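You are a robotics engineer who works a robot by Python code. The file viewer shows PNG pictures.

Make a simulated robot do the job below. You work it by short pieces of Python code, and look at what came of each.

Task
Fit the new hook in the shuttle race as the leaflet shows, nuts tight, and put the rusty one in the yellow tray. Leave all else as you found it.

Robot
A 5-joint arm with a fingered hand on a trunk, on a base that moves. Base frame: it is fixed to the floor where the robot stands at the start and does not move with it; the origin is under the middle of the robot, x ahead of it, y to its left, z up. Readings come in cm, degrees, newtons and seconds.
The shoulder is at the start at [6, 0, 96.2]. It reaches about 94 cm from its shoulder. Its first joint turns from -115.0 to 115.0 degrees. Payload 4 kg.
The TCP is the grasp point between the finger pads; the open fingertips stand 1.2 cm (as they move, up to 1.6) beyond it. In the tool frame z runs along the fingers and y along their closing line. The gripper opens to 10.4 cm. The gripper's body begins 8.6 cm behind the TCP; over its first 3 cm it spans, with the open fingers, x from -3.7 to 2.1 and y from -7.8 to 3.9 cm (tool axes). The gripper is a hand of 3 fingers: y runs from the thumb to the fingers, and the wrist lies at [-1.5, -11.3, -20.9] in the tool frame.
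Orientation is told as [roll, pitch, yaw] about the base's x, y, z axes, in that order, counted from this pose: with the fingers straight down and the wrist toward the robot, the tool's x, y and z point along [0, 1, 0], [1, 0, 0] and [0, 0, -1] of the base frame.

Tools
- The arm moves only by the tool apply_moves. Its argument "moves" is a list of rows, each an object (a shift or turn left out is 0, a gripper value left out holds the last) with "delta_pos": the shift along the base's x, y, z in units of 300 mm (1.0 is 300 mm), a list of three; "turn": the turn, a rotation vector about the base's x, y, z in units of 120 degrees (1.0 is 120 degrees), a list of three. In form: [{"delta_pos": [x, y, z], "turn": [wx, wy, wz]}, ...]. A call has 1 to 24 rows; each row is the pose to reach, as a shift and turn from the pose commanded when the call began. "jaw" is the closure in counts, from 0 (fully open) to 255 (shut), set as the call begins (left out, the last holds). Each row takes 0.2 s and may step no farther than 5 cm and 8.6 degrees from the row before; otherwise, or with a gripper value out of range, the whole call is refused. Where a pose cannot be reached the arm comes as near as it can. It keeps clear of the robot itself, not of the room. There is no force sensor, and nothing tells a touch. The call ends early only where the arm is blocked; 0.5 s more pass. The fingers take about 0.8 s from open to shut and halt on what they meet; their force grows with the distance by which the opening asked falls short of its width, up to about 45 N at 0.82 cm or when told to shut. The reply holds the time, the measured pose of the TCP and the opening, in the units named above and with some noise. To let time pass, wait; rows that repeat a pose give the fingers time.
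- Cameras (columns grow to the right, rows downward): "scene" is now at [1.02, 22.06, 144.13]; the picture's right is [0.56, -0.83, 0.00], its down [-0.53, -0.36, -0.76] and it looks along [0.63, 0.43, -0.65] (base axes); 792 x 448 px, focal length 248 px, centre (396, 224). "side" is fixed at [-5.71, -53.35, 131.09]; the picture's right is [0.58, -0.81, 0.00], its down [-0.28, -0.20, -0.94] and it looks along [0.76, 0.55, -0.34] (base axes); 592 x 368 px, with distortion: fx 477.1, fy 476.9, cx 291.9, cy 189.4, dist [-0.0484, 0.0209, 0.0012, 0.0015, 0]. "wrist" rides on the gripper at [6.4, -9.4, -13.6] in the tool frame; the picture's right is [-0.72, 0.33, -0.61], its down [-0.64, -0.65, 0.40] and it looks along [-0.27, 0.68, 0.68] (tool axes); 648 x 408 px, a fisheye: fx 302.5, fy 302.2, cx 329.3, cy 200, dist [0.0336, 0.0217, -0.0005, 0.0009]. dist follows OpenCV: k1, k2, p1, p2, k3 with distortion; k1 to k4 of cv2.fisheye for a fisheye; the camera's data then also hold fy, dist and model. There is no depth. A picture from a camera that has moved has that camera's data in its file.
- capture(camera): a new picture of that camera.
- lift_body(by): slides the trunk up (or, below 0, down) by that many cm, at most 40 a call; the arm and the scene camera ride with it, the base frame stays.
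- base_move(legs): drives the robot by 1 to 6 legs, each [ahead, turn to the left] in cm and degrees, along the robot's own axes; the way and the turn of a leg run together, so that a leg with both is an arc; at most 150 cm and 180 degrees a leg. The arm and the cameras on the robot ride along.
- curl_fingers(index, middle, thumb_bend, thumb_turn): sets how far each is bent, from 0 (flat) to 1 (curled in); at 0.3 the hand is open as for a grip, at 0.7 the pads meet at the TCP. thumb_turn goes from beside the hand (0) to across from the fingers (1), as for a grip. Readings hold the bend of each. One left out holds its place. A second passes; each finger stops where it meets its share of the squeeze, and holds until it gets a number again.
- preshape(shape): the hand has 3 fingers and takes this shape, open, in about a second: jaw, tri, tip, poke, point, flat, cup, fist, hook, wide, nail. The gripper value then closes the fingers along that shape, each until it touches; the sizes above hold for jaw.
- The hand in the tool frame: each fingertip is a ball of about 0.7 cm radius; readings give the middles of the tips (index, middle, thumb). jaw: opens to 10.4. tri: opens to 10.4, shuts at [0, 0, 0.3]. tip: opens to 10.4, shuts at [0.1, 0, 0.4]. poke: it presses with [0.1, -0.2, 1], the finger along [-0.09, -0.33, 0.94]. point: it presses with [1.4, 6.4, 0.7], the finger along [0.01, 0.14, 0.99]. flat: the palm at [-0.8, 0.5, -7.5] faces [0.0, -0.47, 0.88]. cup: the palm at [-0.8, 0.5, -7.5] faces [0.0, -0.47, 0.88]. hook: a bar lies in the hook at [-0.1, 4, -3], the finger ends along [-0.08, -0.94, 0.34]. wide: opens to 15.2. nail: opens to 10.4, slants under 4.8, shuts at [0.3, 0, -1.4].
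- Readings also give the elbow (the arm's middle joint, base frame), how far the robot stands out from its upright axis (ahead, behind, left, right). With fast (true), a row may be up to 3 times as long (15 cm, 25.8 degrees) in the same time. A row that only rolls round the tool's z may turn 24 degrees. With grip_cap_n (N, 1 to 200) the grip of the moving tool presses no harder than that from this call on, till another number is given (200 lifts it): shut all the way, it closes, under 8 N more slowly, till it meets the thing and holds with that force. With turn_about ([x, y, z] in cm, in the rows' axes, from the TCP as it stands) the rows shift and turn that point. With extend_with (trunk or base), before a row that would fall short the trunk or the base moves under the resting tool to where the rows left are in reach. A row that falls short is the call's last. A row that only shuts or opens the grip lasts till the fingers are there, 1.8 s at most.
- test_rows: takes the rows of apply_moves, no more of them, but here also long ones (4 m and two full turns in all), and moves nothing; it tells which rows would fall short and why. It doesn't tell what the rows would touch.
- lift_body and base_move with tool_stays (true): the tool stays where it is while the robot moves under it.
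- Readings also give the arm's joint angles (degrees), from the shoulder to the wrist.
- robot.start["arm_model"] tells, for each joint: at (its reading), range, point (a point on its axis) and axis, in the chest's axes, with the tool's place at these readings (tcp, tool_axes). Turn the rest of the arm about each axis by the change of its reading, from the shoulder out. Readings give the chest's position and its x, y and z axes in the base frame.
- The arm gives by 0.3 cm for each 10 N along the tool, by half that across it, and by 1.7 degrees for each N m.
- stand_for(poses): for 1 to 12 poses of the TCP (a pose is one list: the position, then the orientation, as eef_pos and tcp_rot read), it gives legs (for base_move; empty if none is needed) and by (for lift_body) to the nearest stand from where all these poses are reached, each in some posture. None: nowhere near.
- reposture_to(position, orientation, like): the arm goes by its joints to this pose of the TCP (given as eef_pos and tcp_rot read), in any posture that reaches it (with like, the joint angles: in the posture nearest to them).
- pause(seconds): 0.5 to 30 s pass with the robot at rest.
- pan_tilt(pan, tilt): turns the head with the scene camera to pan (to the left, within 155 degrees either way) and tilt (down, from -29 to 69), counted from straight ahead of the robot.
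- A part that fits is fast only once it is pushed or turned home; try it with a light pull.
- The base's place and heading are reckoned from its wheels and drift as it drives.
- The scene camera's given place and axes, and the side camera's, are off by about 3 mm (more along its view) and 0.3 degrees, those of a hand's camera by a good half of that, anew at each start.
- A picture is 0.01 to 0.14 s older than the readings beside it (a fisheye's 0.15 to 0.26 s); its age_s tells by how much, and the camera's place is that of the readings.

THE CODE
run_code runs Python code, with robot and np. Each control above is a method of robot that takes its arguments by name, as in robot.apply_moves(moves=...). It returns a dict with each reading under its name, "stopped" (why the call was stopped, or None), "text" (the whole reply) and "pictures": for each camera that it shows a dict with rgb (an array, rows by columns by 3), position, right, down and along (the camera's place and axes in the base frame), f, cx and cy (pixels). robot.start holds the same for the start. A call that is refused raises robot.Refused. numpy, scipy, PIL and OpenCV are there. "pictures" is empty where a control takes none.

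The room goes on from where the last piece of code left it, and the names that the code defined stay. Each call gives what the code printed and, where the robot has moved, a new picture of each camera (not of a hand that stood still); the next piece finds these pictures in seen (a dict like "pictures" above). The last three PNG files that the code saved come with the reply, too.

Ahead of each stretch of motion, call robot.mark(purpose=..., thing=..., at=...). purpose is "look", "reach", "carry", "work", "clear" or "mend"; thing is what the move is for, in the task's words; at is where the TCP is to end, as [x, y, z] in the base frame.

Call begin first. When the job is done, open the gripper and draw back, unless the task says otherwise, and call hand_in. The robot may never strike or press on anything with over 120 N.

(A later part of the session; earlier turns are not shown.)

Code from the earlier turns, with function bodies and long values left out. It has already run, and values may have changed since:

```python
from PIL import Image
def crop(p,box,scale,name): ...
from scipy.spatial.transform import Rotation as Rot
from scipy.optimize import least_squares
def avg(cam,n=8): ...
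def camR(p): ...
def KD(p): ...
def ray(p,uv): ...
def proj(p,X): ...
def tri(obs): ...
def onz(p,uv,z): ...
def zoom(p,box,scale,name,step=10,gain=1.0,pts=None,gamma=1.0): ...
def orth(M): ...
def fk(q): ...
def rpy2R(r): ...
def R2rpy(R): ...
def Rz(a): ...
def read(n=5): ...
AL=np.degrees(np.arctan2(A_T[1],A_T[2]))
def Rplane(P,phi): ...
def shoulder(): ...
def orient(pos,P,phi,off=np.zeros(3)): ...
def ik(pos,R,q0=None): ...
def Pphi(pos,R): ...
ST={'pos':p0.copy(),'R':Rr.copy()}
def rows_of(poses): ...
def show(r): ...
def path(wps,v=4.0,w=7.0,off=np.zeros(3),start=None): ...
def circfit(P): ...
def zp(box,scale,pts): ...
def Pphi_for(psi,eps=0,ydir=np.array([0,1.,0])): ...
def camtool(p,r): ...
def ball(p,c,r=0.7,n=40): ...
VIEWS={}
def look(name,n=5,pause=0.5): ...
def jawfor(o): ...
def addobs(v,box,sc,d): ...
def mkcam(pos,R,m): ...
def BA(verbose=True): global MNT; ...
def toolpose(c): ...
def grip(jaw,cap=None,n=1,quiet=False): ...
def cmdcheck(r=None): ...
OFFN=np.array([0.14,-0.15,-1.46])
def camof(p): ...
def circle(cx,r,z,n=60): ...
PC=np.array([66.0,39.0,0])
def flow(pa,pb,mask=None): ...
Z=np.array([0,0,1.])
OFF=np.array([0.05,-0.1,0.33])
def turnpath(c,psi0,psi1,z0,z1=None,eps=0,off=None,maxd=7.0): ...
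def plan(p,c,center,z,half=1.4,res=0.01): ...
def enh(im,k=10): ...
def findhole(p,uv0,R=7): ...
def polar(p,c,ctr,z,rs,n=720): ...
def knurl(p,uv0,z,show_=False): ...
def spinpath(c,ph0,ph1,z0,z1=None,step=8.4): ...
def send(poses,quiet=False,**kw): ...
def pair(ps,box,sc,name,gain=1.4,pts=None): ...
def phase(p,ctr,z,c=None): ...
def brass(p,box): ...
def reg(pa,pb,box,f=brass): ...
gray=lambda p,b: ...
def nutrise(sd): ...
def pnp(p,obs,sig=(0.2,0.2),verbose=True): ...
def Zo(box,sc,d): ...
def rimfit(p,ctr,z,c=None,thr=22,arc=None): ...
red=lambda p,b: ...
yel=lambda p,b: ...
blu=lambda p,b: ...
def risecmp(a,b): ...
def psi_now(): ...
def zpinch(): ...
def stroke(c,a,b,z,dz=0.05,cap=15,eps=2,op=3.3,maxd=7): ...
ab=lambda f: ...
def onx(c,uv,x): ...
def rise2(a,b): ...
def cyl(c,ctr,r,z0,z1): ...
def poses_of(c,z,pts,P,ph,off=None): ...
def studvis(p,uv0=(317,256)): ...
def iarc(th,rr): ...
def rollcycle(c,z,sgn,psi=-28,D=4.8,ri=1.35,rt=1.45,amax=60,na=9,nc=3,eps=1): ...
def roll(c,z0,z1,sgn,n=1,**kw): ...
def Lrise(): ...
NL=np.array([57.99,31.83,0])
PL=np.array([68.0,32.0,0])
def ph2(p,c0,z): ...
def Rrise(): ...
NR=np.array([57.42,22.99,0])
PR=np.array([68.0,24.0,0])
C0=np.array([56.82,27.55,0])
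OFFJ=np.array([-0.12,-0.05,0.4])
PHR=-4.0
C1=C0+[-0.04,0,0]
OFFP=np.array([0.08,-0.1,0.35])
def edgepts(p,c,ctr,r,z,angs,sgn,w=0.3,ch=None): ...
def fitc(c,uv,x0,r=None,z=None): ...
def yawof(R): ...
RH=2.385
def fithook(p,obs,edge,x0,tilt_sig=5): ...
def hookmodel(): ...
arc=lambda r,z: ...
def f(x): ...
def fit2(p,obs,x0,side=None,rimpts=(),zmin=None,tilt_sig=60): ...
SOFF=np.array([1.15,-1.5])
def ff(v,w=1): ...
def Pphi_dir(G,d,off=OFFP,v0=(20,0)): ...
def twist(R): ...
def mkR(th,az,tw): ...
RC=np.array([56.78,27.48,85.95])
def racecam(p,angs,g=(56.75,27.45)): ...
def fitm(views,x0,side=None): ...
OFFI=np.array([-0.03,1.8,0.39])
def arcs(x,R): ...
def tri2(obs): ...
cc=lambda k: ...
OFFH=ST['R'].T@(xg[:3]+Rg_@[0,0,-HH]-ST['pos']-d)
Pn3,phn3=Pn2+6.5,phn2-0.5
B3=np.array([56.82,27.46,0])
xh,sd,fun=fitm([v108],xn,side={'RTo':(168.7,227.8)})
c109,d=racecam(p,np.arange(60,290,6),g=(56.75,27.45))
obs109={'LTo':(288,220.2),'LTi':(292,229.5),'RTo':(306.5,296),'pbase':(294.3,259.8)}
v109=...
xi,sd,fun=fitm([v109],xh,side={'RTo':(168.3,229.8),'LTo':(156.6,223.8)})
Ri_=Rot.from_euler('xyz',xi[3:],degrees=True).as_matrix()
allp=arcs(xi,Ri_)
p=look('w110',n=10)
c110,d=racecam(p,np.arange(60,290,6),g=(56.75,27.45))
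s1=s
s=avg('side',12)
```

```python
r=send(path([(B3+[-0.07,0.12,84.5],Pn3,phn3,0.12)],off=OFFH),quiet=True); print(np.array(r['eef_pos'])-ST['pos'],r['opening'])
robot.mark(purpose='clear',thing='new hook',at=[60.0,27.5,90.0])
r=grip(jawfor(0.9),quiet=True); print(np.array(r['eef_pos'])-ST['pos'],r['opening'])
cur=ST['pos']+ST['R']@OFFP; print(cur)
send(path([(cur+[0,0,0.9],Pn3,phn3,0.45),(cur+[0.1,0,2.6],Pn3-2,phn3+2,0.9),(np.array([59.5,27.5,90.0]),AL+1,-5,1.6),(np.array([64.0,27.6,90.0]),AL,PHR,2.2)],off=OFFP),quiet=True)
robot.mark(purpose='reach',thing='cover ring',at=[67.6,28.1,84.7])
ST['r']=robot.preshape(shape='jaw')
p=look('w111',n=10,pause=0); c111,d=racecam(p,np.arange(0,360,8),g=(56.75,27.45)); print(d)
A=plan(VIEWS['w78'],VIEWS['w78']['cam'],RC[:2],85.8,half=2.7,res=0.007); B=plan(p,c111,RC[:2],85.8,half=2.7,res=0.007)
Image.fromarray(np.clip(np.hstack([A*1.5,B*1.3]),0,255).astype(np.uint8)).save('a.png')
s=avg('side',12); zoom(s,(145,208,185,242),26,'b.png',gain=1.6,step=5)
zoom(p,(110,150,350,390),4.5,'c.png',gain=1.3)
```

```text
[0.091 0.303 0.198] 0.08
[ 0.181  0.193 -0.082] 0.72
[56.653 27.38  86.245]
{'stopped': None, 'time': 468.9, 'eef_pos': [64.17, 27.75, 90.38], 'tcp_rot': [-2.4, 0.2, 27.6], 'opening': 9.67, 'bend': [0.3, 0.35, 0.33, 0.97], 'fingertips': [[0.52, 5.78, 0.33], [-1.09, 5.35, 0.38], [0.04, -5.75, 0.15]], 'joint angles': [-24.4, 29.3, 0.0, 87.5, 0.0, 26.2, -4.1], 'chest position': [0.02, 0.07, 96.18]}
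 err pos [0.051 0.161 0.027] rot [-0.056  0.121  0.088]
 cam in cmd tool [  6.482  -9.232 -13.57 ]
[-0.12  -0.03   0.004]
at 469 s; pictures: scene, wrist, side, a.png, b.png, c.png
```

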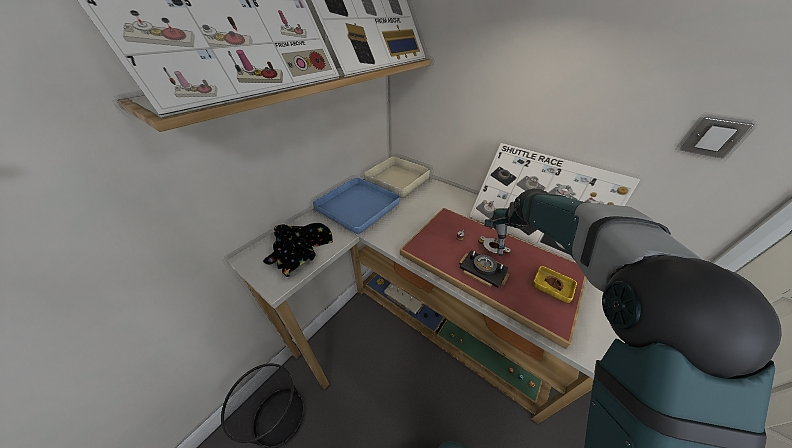

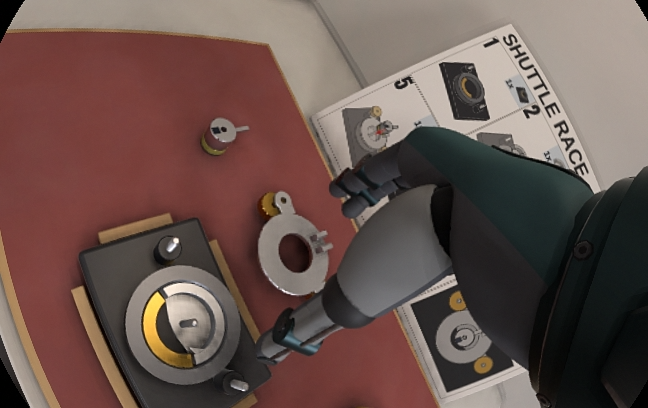

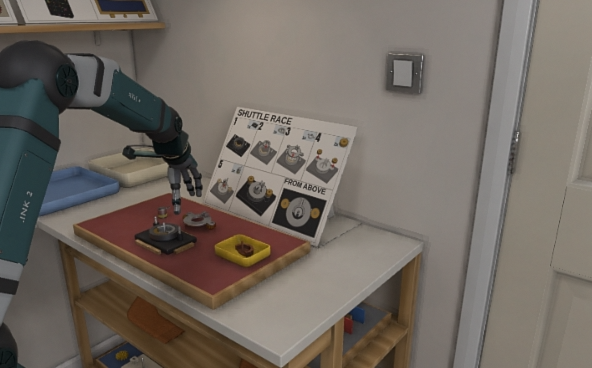

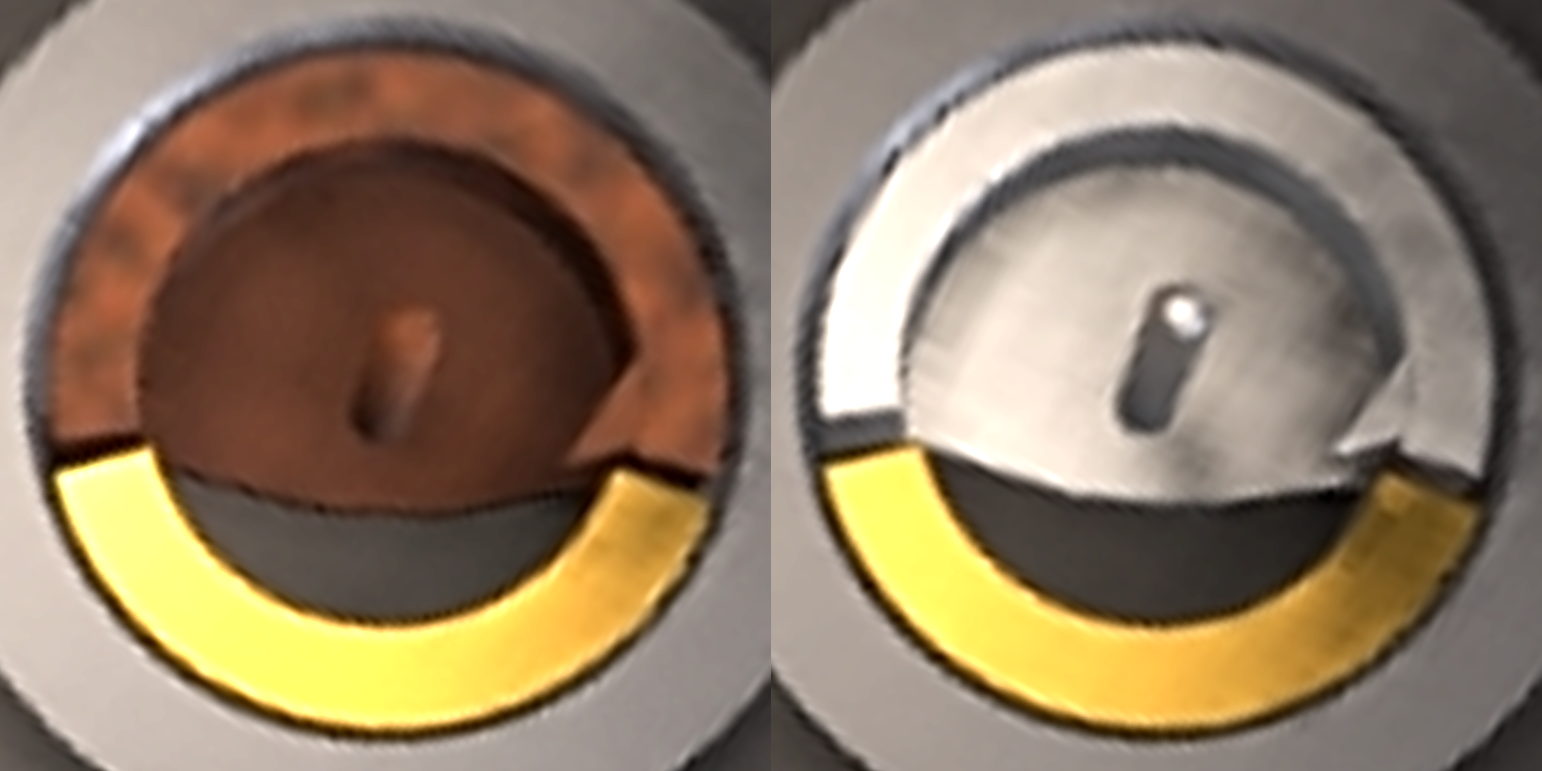

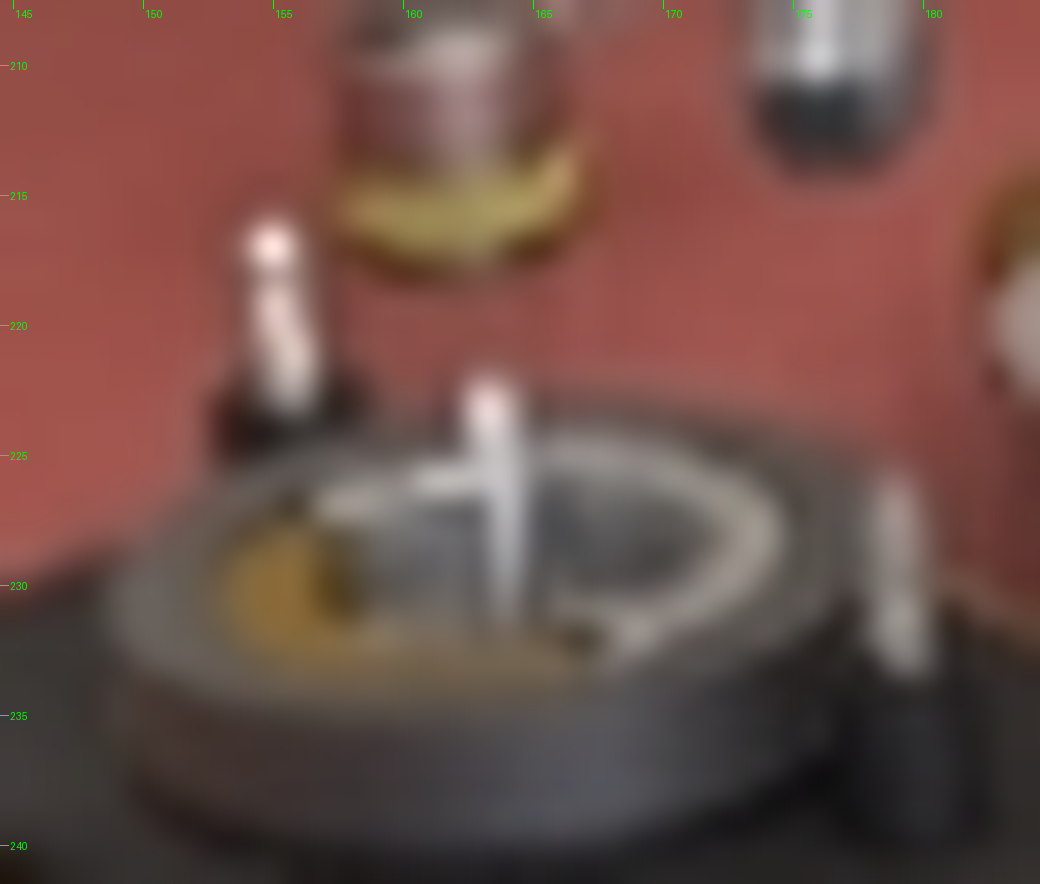

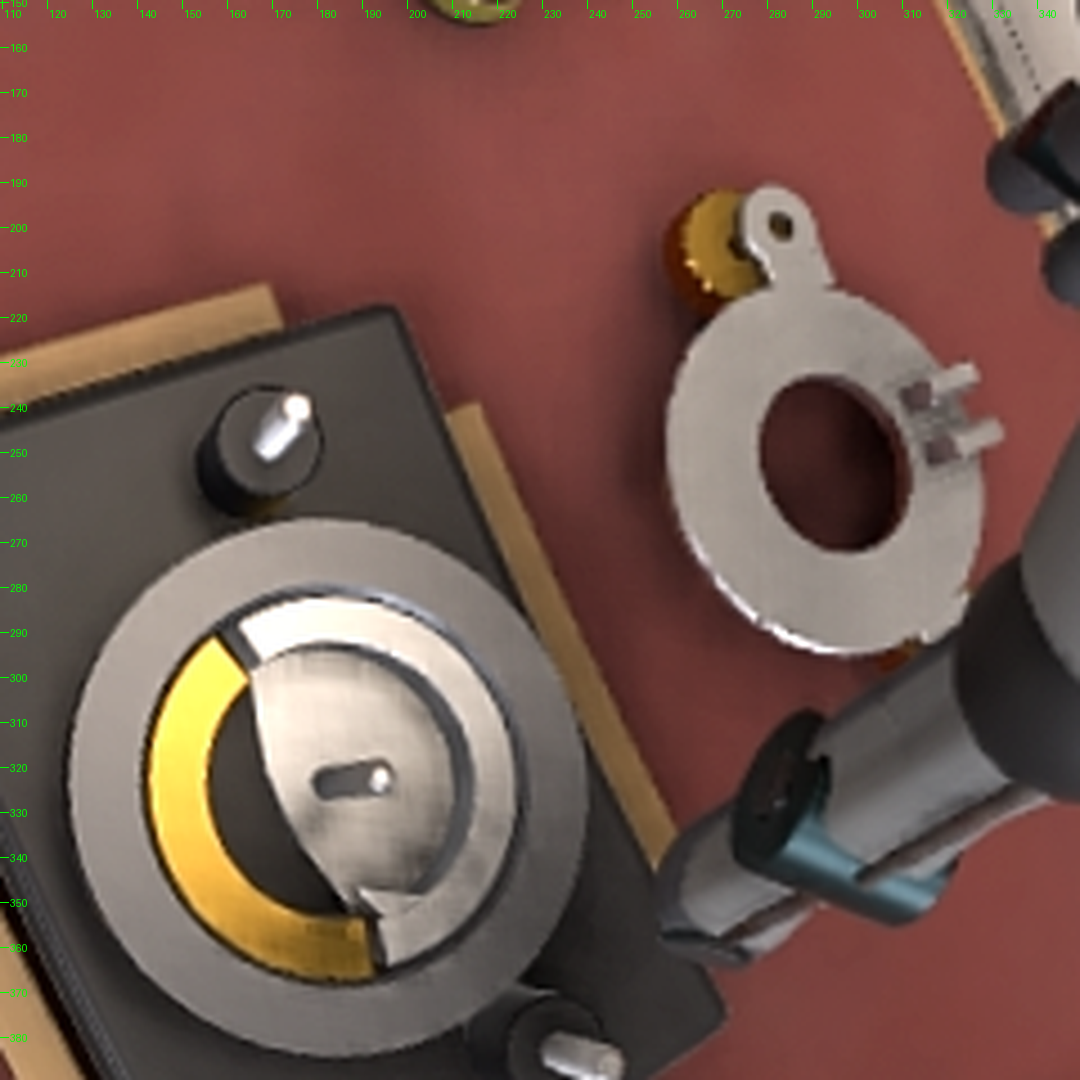

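```python
RP=np.array([67.55,28.05,0])
send(path([(RP+[-0.6,-0.1,88.0],AL,PHR,2.0),(RP+Z*86.0,AL,PHR,1.2),(RP+Z*84.27,AL,PHR,0.7)],off=OFFJ),jaw=jawfor(7.5),grip_cap_n=4,quiet=True)
p=look('w112',n=5)
pair([VIEWS['w77'],p],(240,160,380,340),4.5,'a.png',1.4)
```

```text
{'stopped': None, 'time': 471.4, 'eef_pos': [67.65, 28.37, 84.55], 'tcp_rot': [-2.6, 0.1, 27.0], 'opening': 8.05, 'bend': [0.41, 0.41, 0.38, 0.99], 'fingertips': [[0.67, 4.46, 0.47], [-1.11, 4.56, 0.46], [0.03, -4.51, 0.39]], 'joint angles': [-23.6, 38.8, 0.0, 81.7, 0.0, 22.6, -4.3], 'chest position': [0.03, 0.08, 96.18]}
 err pos [ 0.117  0.175 -0.115] rot [-0.188 -0.058  0.209]
 cam in cmd tool [  6.41   -9.148 -13.466]
at 471 s; pictures: scene, wrist, side, _t.png, a.png
```

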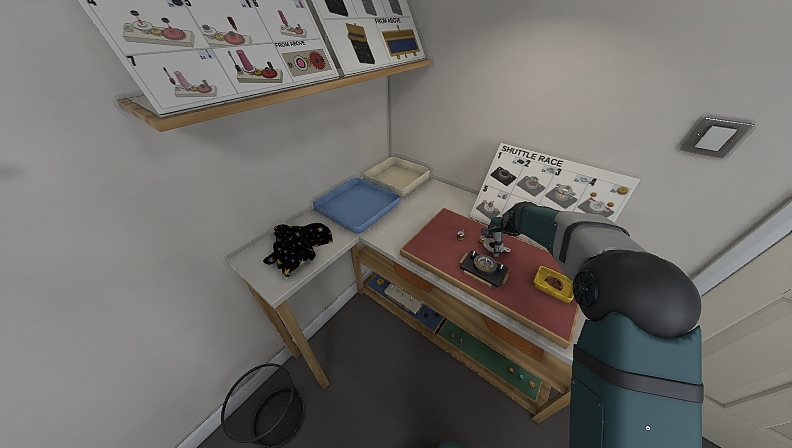

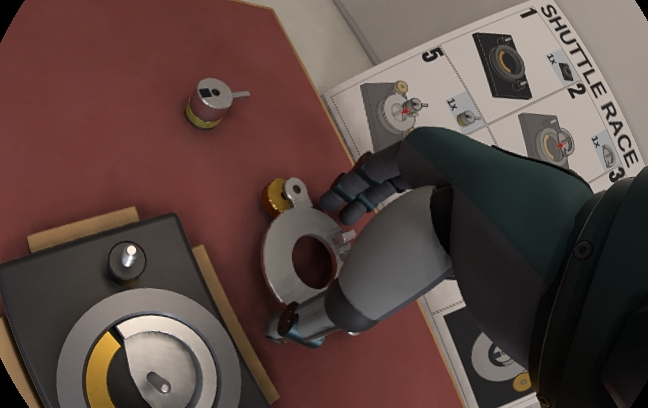

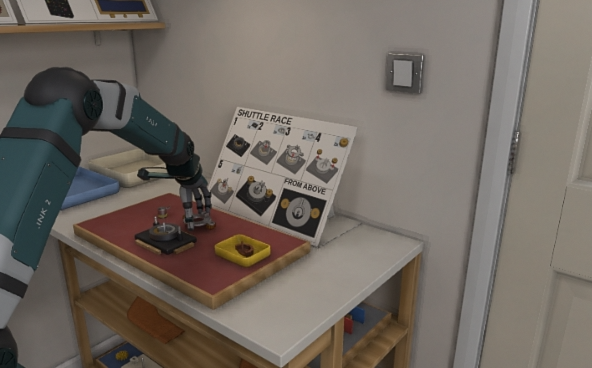

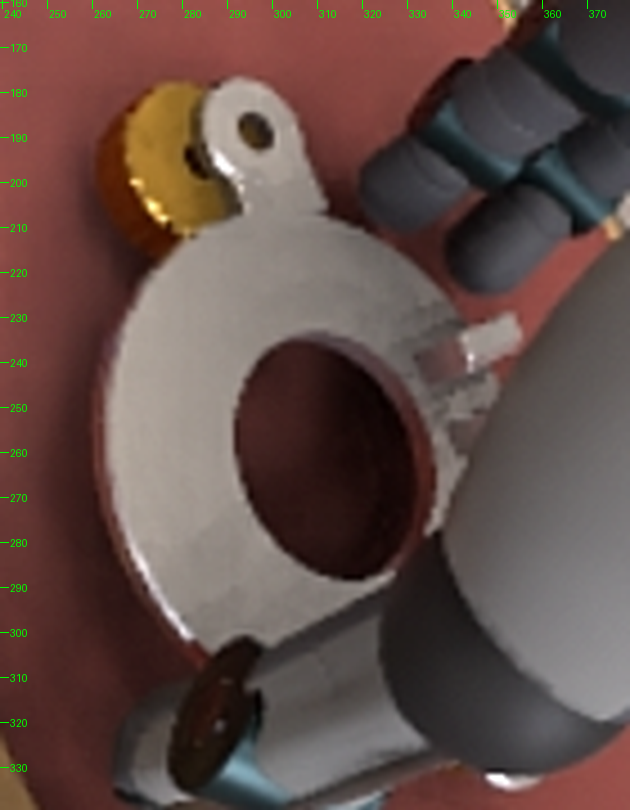

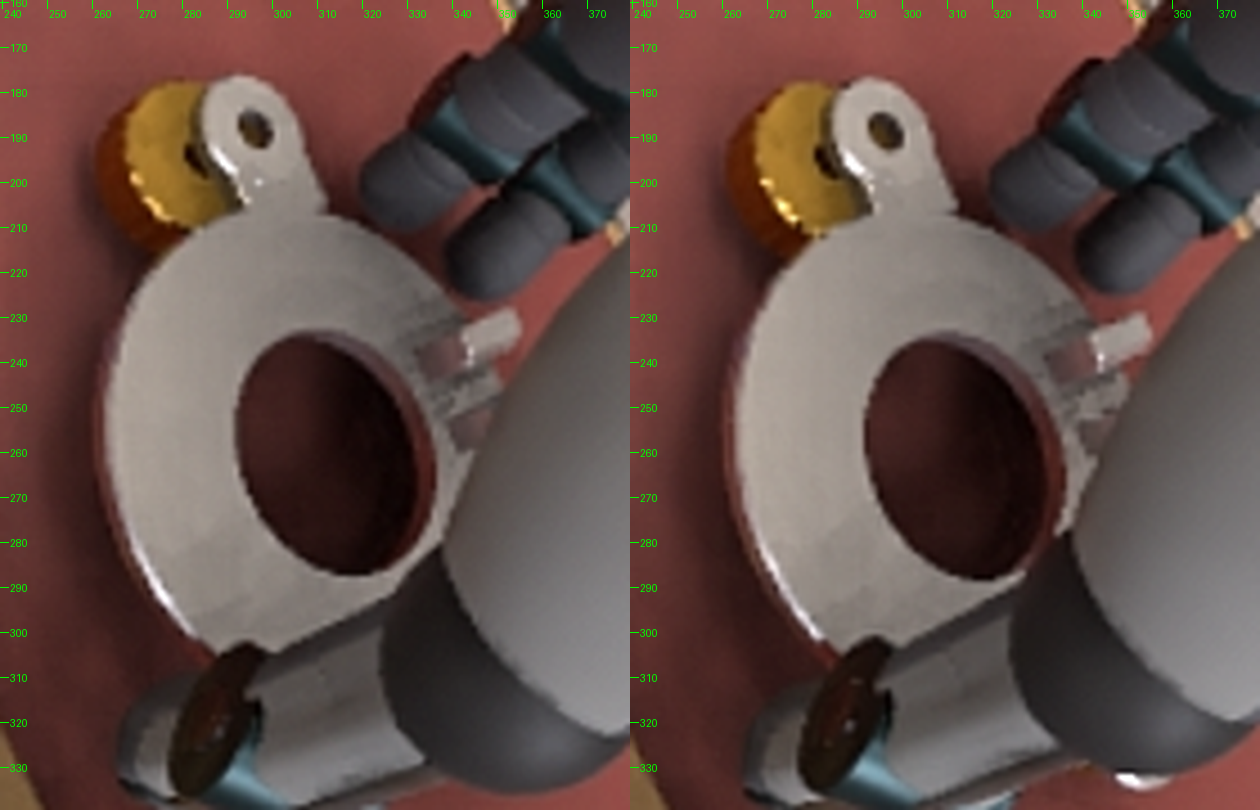

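```python
r=grip(255,4,quiet=True); print(r['opening'],r['fingertips'],np.array(r['eef_pos'])-ST['pos'])
robot.mark(purpose='carry',thing='cover ring',at=[56.8,27.6,86.4])
send(path([(RP+Z*85.3,AL,PHR,0.35)],off=OFFJ),quiet=True)
p=look('w113',n=6)
pair([VIEWS['w75'],p],(240,160,380,340),4.5,'a.png',1.4)
s=avg('side',8); zoom(s,(170,195,230,240),16,'b.png',gain=1.4)
```

```text
7.17 [[0.61, 3.75, 0.38], [-1.09, 3.59, 0.38], [0.03, -4.51, 0.39]] [ 0.117  0.175 -0.115]
{'stopped': None, 'time': 474.4, 'eef_pos': [67.68, 28.27, 85.66], 'tcp_rot': [-2.6, 0.0, 27.0], 'opening': 6.22, 'bend': [0.65, 0.48, 0.34, 0.98], 'fingertips': [[0.66, 1.21, 0.48], [-1.09, 3.59, 0.38], [-0.02, -5.41, 0.29]], 'joint angles': [-23.6, 37.9, 0.0, 81.3, 0.0, 23.8, -4.3], 'chest position': [0.03, 0.08, 96.18]}
 err pos [ 0.147  0.075 -0.035] rot [-0.143 -0.147  0.209]
 cam in cmd tool [  6.526  -9.143 -13.592]
at 477 s; pictures: scene, wrist, side, _t.png, a.png, b.png
```

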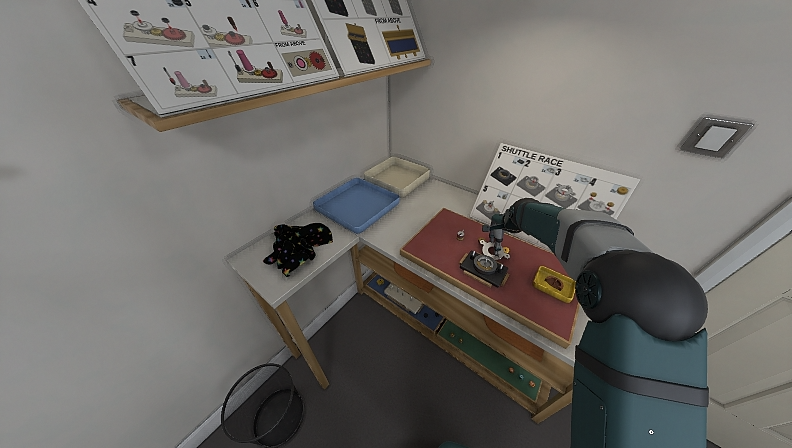

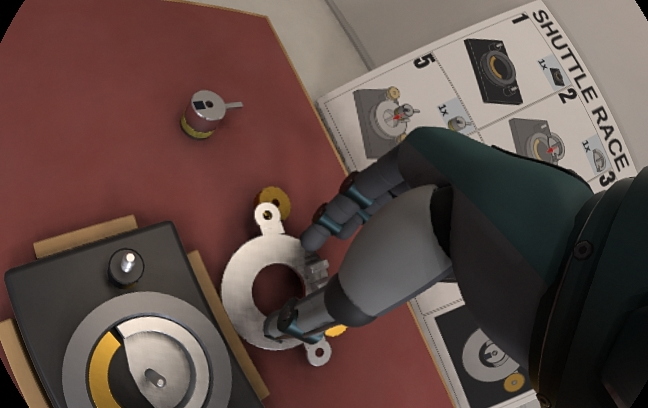

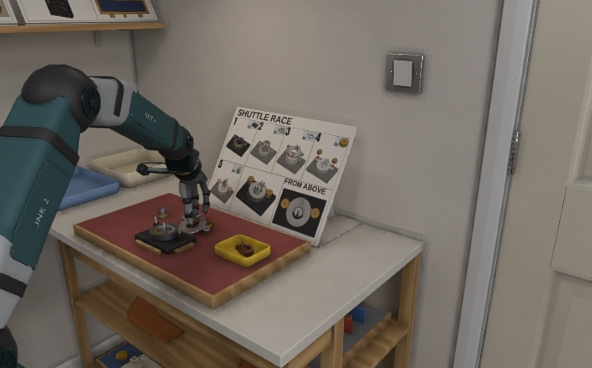

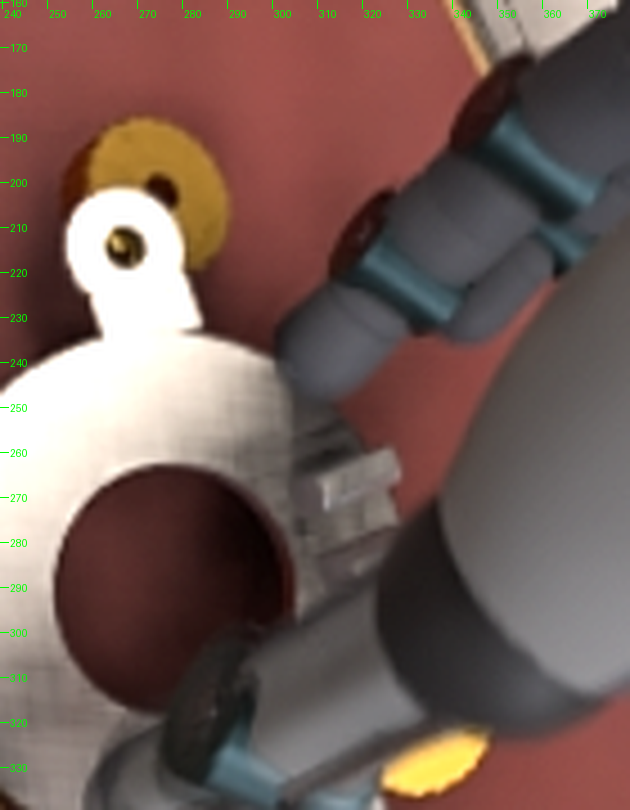

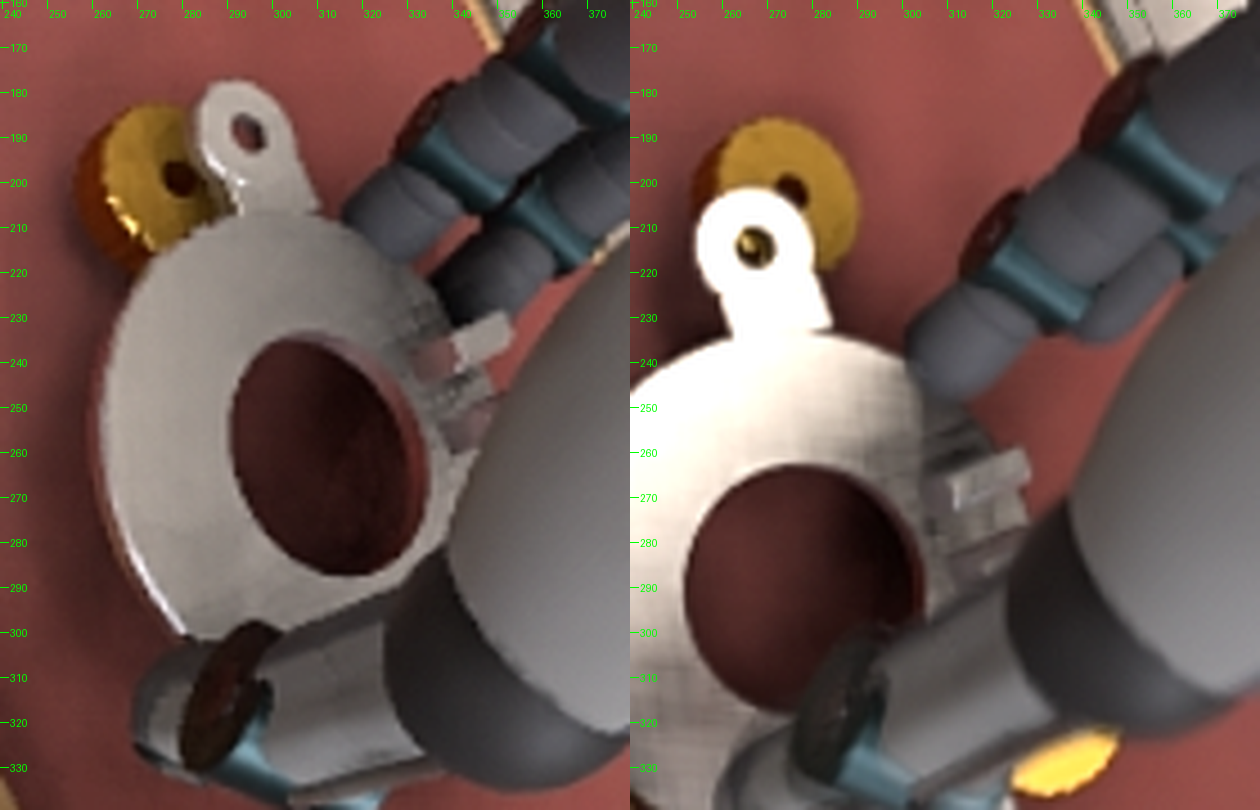

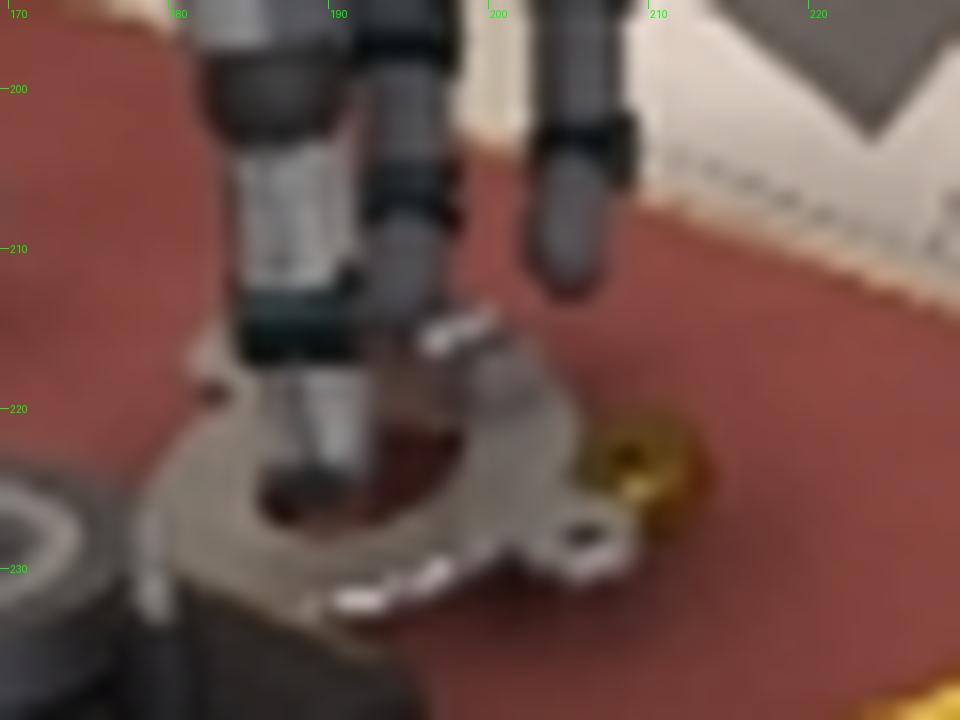

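```python
print(OFF,OFFN,OFFJ,OFFP,OFFI,AL,PHR,C0,C1,RP,RC,NL,NR,PL,PR,PC)
w=avg('wrist',8); s=avg('side',10); sc=avg('scene',10)
Image.fromarray(w['rgb']).resize((1296,816),Image.LANCZOS).save('a.png')
u=proj(s,[66,28,83.5])+SOFF; print(u)
zoom(s,(int(u[0])-50,int(u[1])-35,int(u[0])+50,int(u[1])+25),10,'b.png',gain=1.3)
u=proj(sc,[66,28,83.5]); print(u)
zoom(sc,(int(u[0])-50,int(u[1])-35,int(u[0])+50,int(u[1])+25),10,'c.png',gain=1.3)
```

```text
[ 0.05 -0.1   0.33] [ 0.14 -0.15 -1.46] [-0.12 -0.05  0.4 ] [ 0.08 -0.1   0.35] [-0.03  1.8   0.39] 36.99914745347289 -4.0 [56.82 27.55  0.  ] [56.78 27.55  0.  ] [67.55 28.05  0.  ] [56.78 27.48 85.95] [57.99 31.83  0.  ] [57.42 22.99  0.  ] [68. 32.  0.] [68. 24.  0.] [66. 39.  0.]
[193.138 224.484]
[490.87  252.191]
at 483 s; pictures: a.png, b.png, c.png
```

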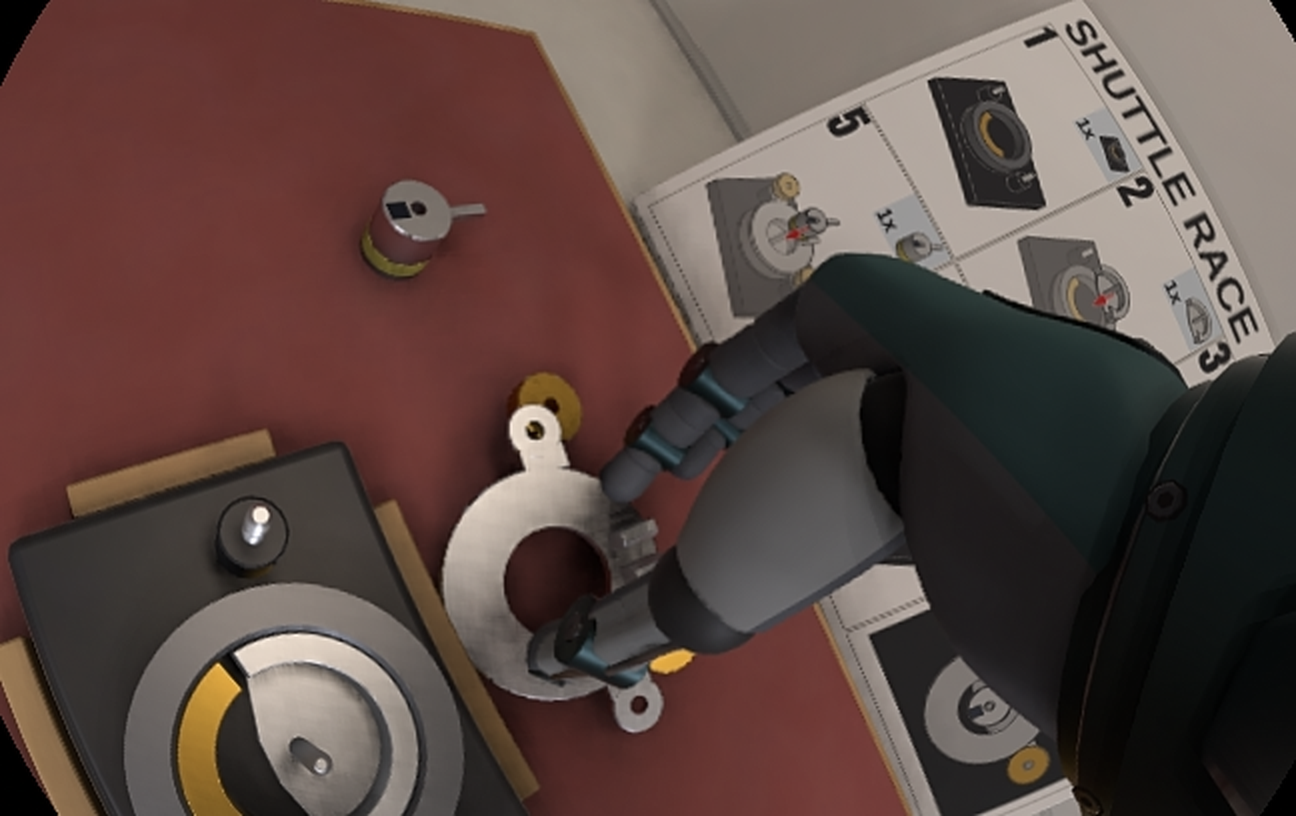

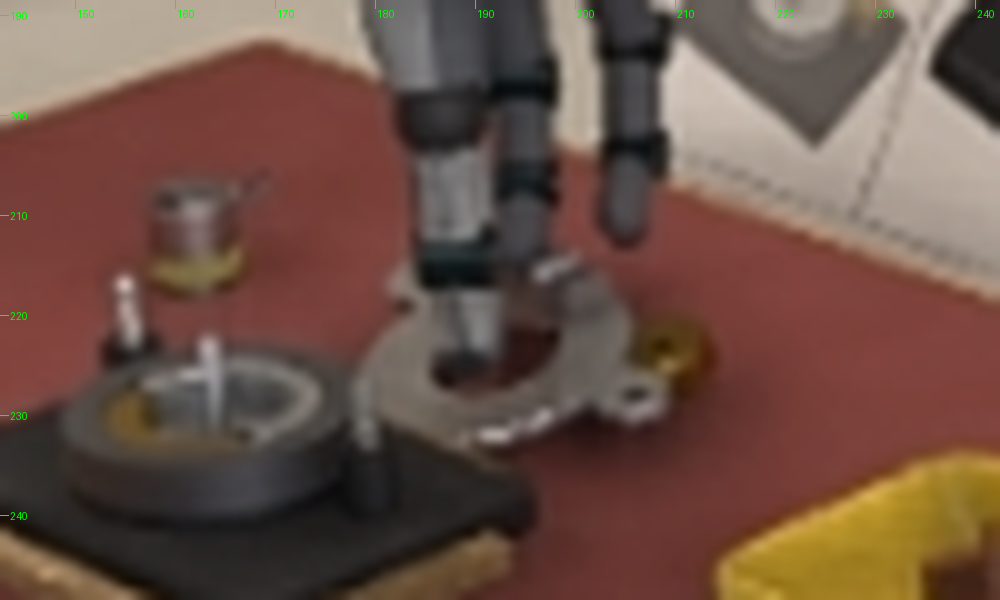

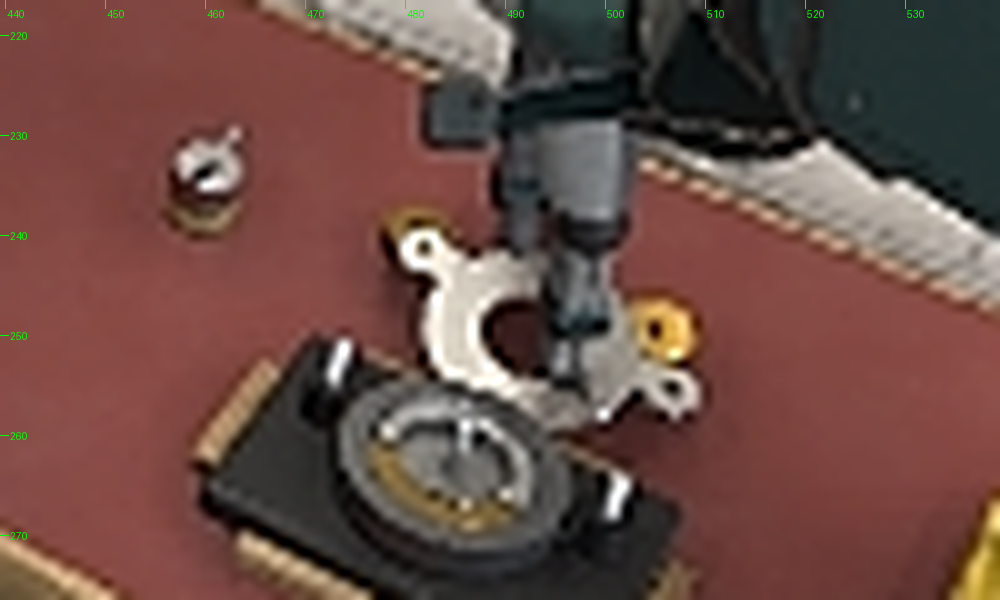

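```python
r=robot.capture(camera='wrist'); print({k:v for k,v in r.items() if k not in('pictures',)})
print(VIEWS['w113']['r']['text'])
w['cmd']=(ST['pos'].copy(),ST['R'].copy()); w['r']=VIEWS['w113']['r']
zoom(w,(205,170,365,380),5,'a.png',gain=1.2)
zoom(VIEWS['w113'],(205,170,365,380),5,'b.png',gain=1.2)
```

```text
{'stopped': None, 'text': 'taken', 'taken': ''}
time: 474.4
eef_pos: [67.68, 28.27, 85.66]
tcp_rot: [-2.6, 0.0, 27.0]
opening: 6.22
shape: jaw
bend: [0.65, 0.48, 0.34, 0.98]
fingertips: [[0.66, 1.21, 0.48], [-1.09, 3.59, 0.38], [-0.02, -5.41, 0.29]]
joint angles: [-23.6, 37.9, 0.0, 81.3, 0.0, 23.8, -4.3]
elbow: [27.92, 9.62, 120.43]
trunk travel left (down, up): [-47.5, 51.5]
robot x, y, heading: [0.05, -0.16, 0.1]
stands out: [74.6, 28.6, 32.6, 32.6]
chest position: [0.03, 0.08, 96.18]
chest axes: [[1.0, 0.0, -0.0001], [0.0, 1.0, -0.0002], [0.0001, 0.0002, 1.0]]
head pan, tilt: [34.2, 40.3]
at 485 s; pictures: a.png, b.png
```

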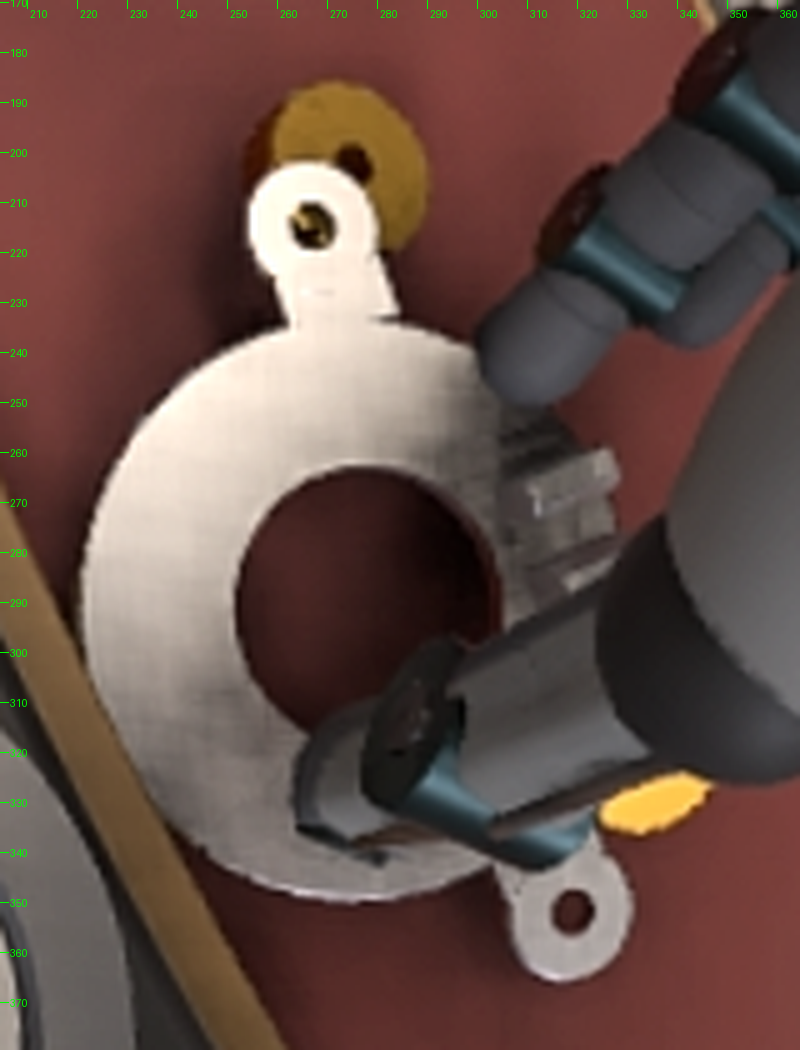

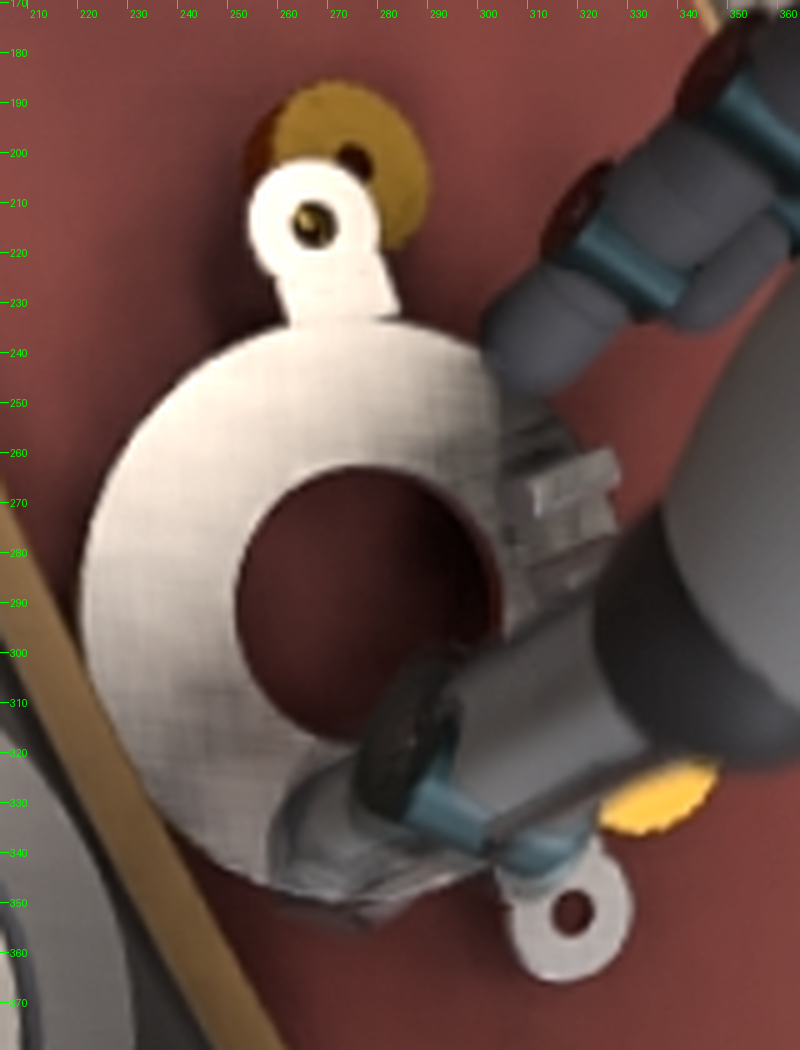

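```python
p=VIEWS['w113']; c=camof(p)
def px(x,y,box=(205,170),sc=5): return np.array([box[0]+x/sc-.5,box[1]+y/sc-.5])
outer=[px(*q) for q in [(79,620),(85,540),(110,470),(150,410),(200,365),(260,330),(430,328),(470,345),(88,700),(115,765),(160,820),(210,860),(260,885)]]
inner=[px(*q) for q in [(235,605),(245,550),(280,495),(330,468),(380,464),(430,482),(470,522),(245,665),(275,715),(310,738)]]
eL=px(314,225); eR=px(573,912)
EAR=np.array([[0.875,4.41,0],[0.875,-4.41,0]])
def ringfit(c,outer,inner,ears,x0,ro=3.38,ri=1.67):
    def pose(x): return x[:3],Rot.from_rotvec(x[3:6]).as_matrix()
    def f(x):
        t,R=pose(x); n=R[:,2]; out=[]
        for pts,r in((outer,ro),(inner,ri)):
            for u in pts:
                d=ray(c,u); X=c['position']+d*((t-c['position'])@n)/(d@n); out.append((np.linalg.norm(X-t)-r)/0.02)
        for u,e in zip(ears,EAR):
            if u is None: continue
            d=ray(c,u); X=c['position']+d*((t-c['position'])@n)/(d@n); out+=list((R.T@(X-t)-e)[:2]/0.03)
        return np.array(out)
    s_=least_squares(f,x0,loss='soft_l1'); t,R=pose(s_.x); return t,R,np.std(s_.fun),s_.x
t,R,e,x=ringfit(c,outer,inner,[eL,eR],[65.3,27.3,84.0,0,-0.3,0]); print(t,twist(R),e)
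for nm,q in dict(front=(-3.38,0,-.3),back=(3.38,0,-.3),left=(0,3.38,-.3),right=(0,-3.38,-.3),eL=(0.875,4.41,-.3),eR=(0.875,-4.41,-.3),fork=(3,0,1)).items(): print(nm,t+R@np.array(q))
for f_ in p['r']['fingertips']: print('tip',ST['pos']+ST['R']@np.array(f_))
def ringpts(t,R,z=0):
    return np.r_[circle((0,0),3.38,z),circle((0,0),1.67,z,30),circle(EAR[0],.85,z,16),circle(EAR[1],.85,z,16),circle(EAR[0],.31,z,8),circle(EAR[1],.31,z,8)]@R.T+t
zoom(p,(205,170,365,380),5,'a.png',gain=1.2,pts=proj(c,ringpts(t,R)))
u=proj(s,[66,28,83.5])+SOFF
zoom(s,(int(u[0])-30,int(u[1])-25,int(u[0])+30,int(u[1])+20),16,'b.png',gain=1.3,pts=proj(s,ringpts(t,R))+SOFF)
tR,RR=t,R
```

```text
[65.143 27.363 84.094] (np.float64(12.184061100102978), np.float64(-166.20030284303493), np.float64(-7.684017735212234)) 1.2249696471238867
front [61.923 27.847 83.137]
back [68.485 26.909 84.464]
left [65.629 30.721 84.062]
right [64.779 24.035 83.539]
eL [66.608 31.619 84.313]
eR [65.499 22.895 83.631]
fork [67.85  26.897 85.66 ]
tip [68.325 29.311 85.186]
tip [71.236 28.826 85.356]
tip [62.718 25.727 85.412]
at 485 s; pictures: a.png, b.png
```

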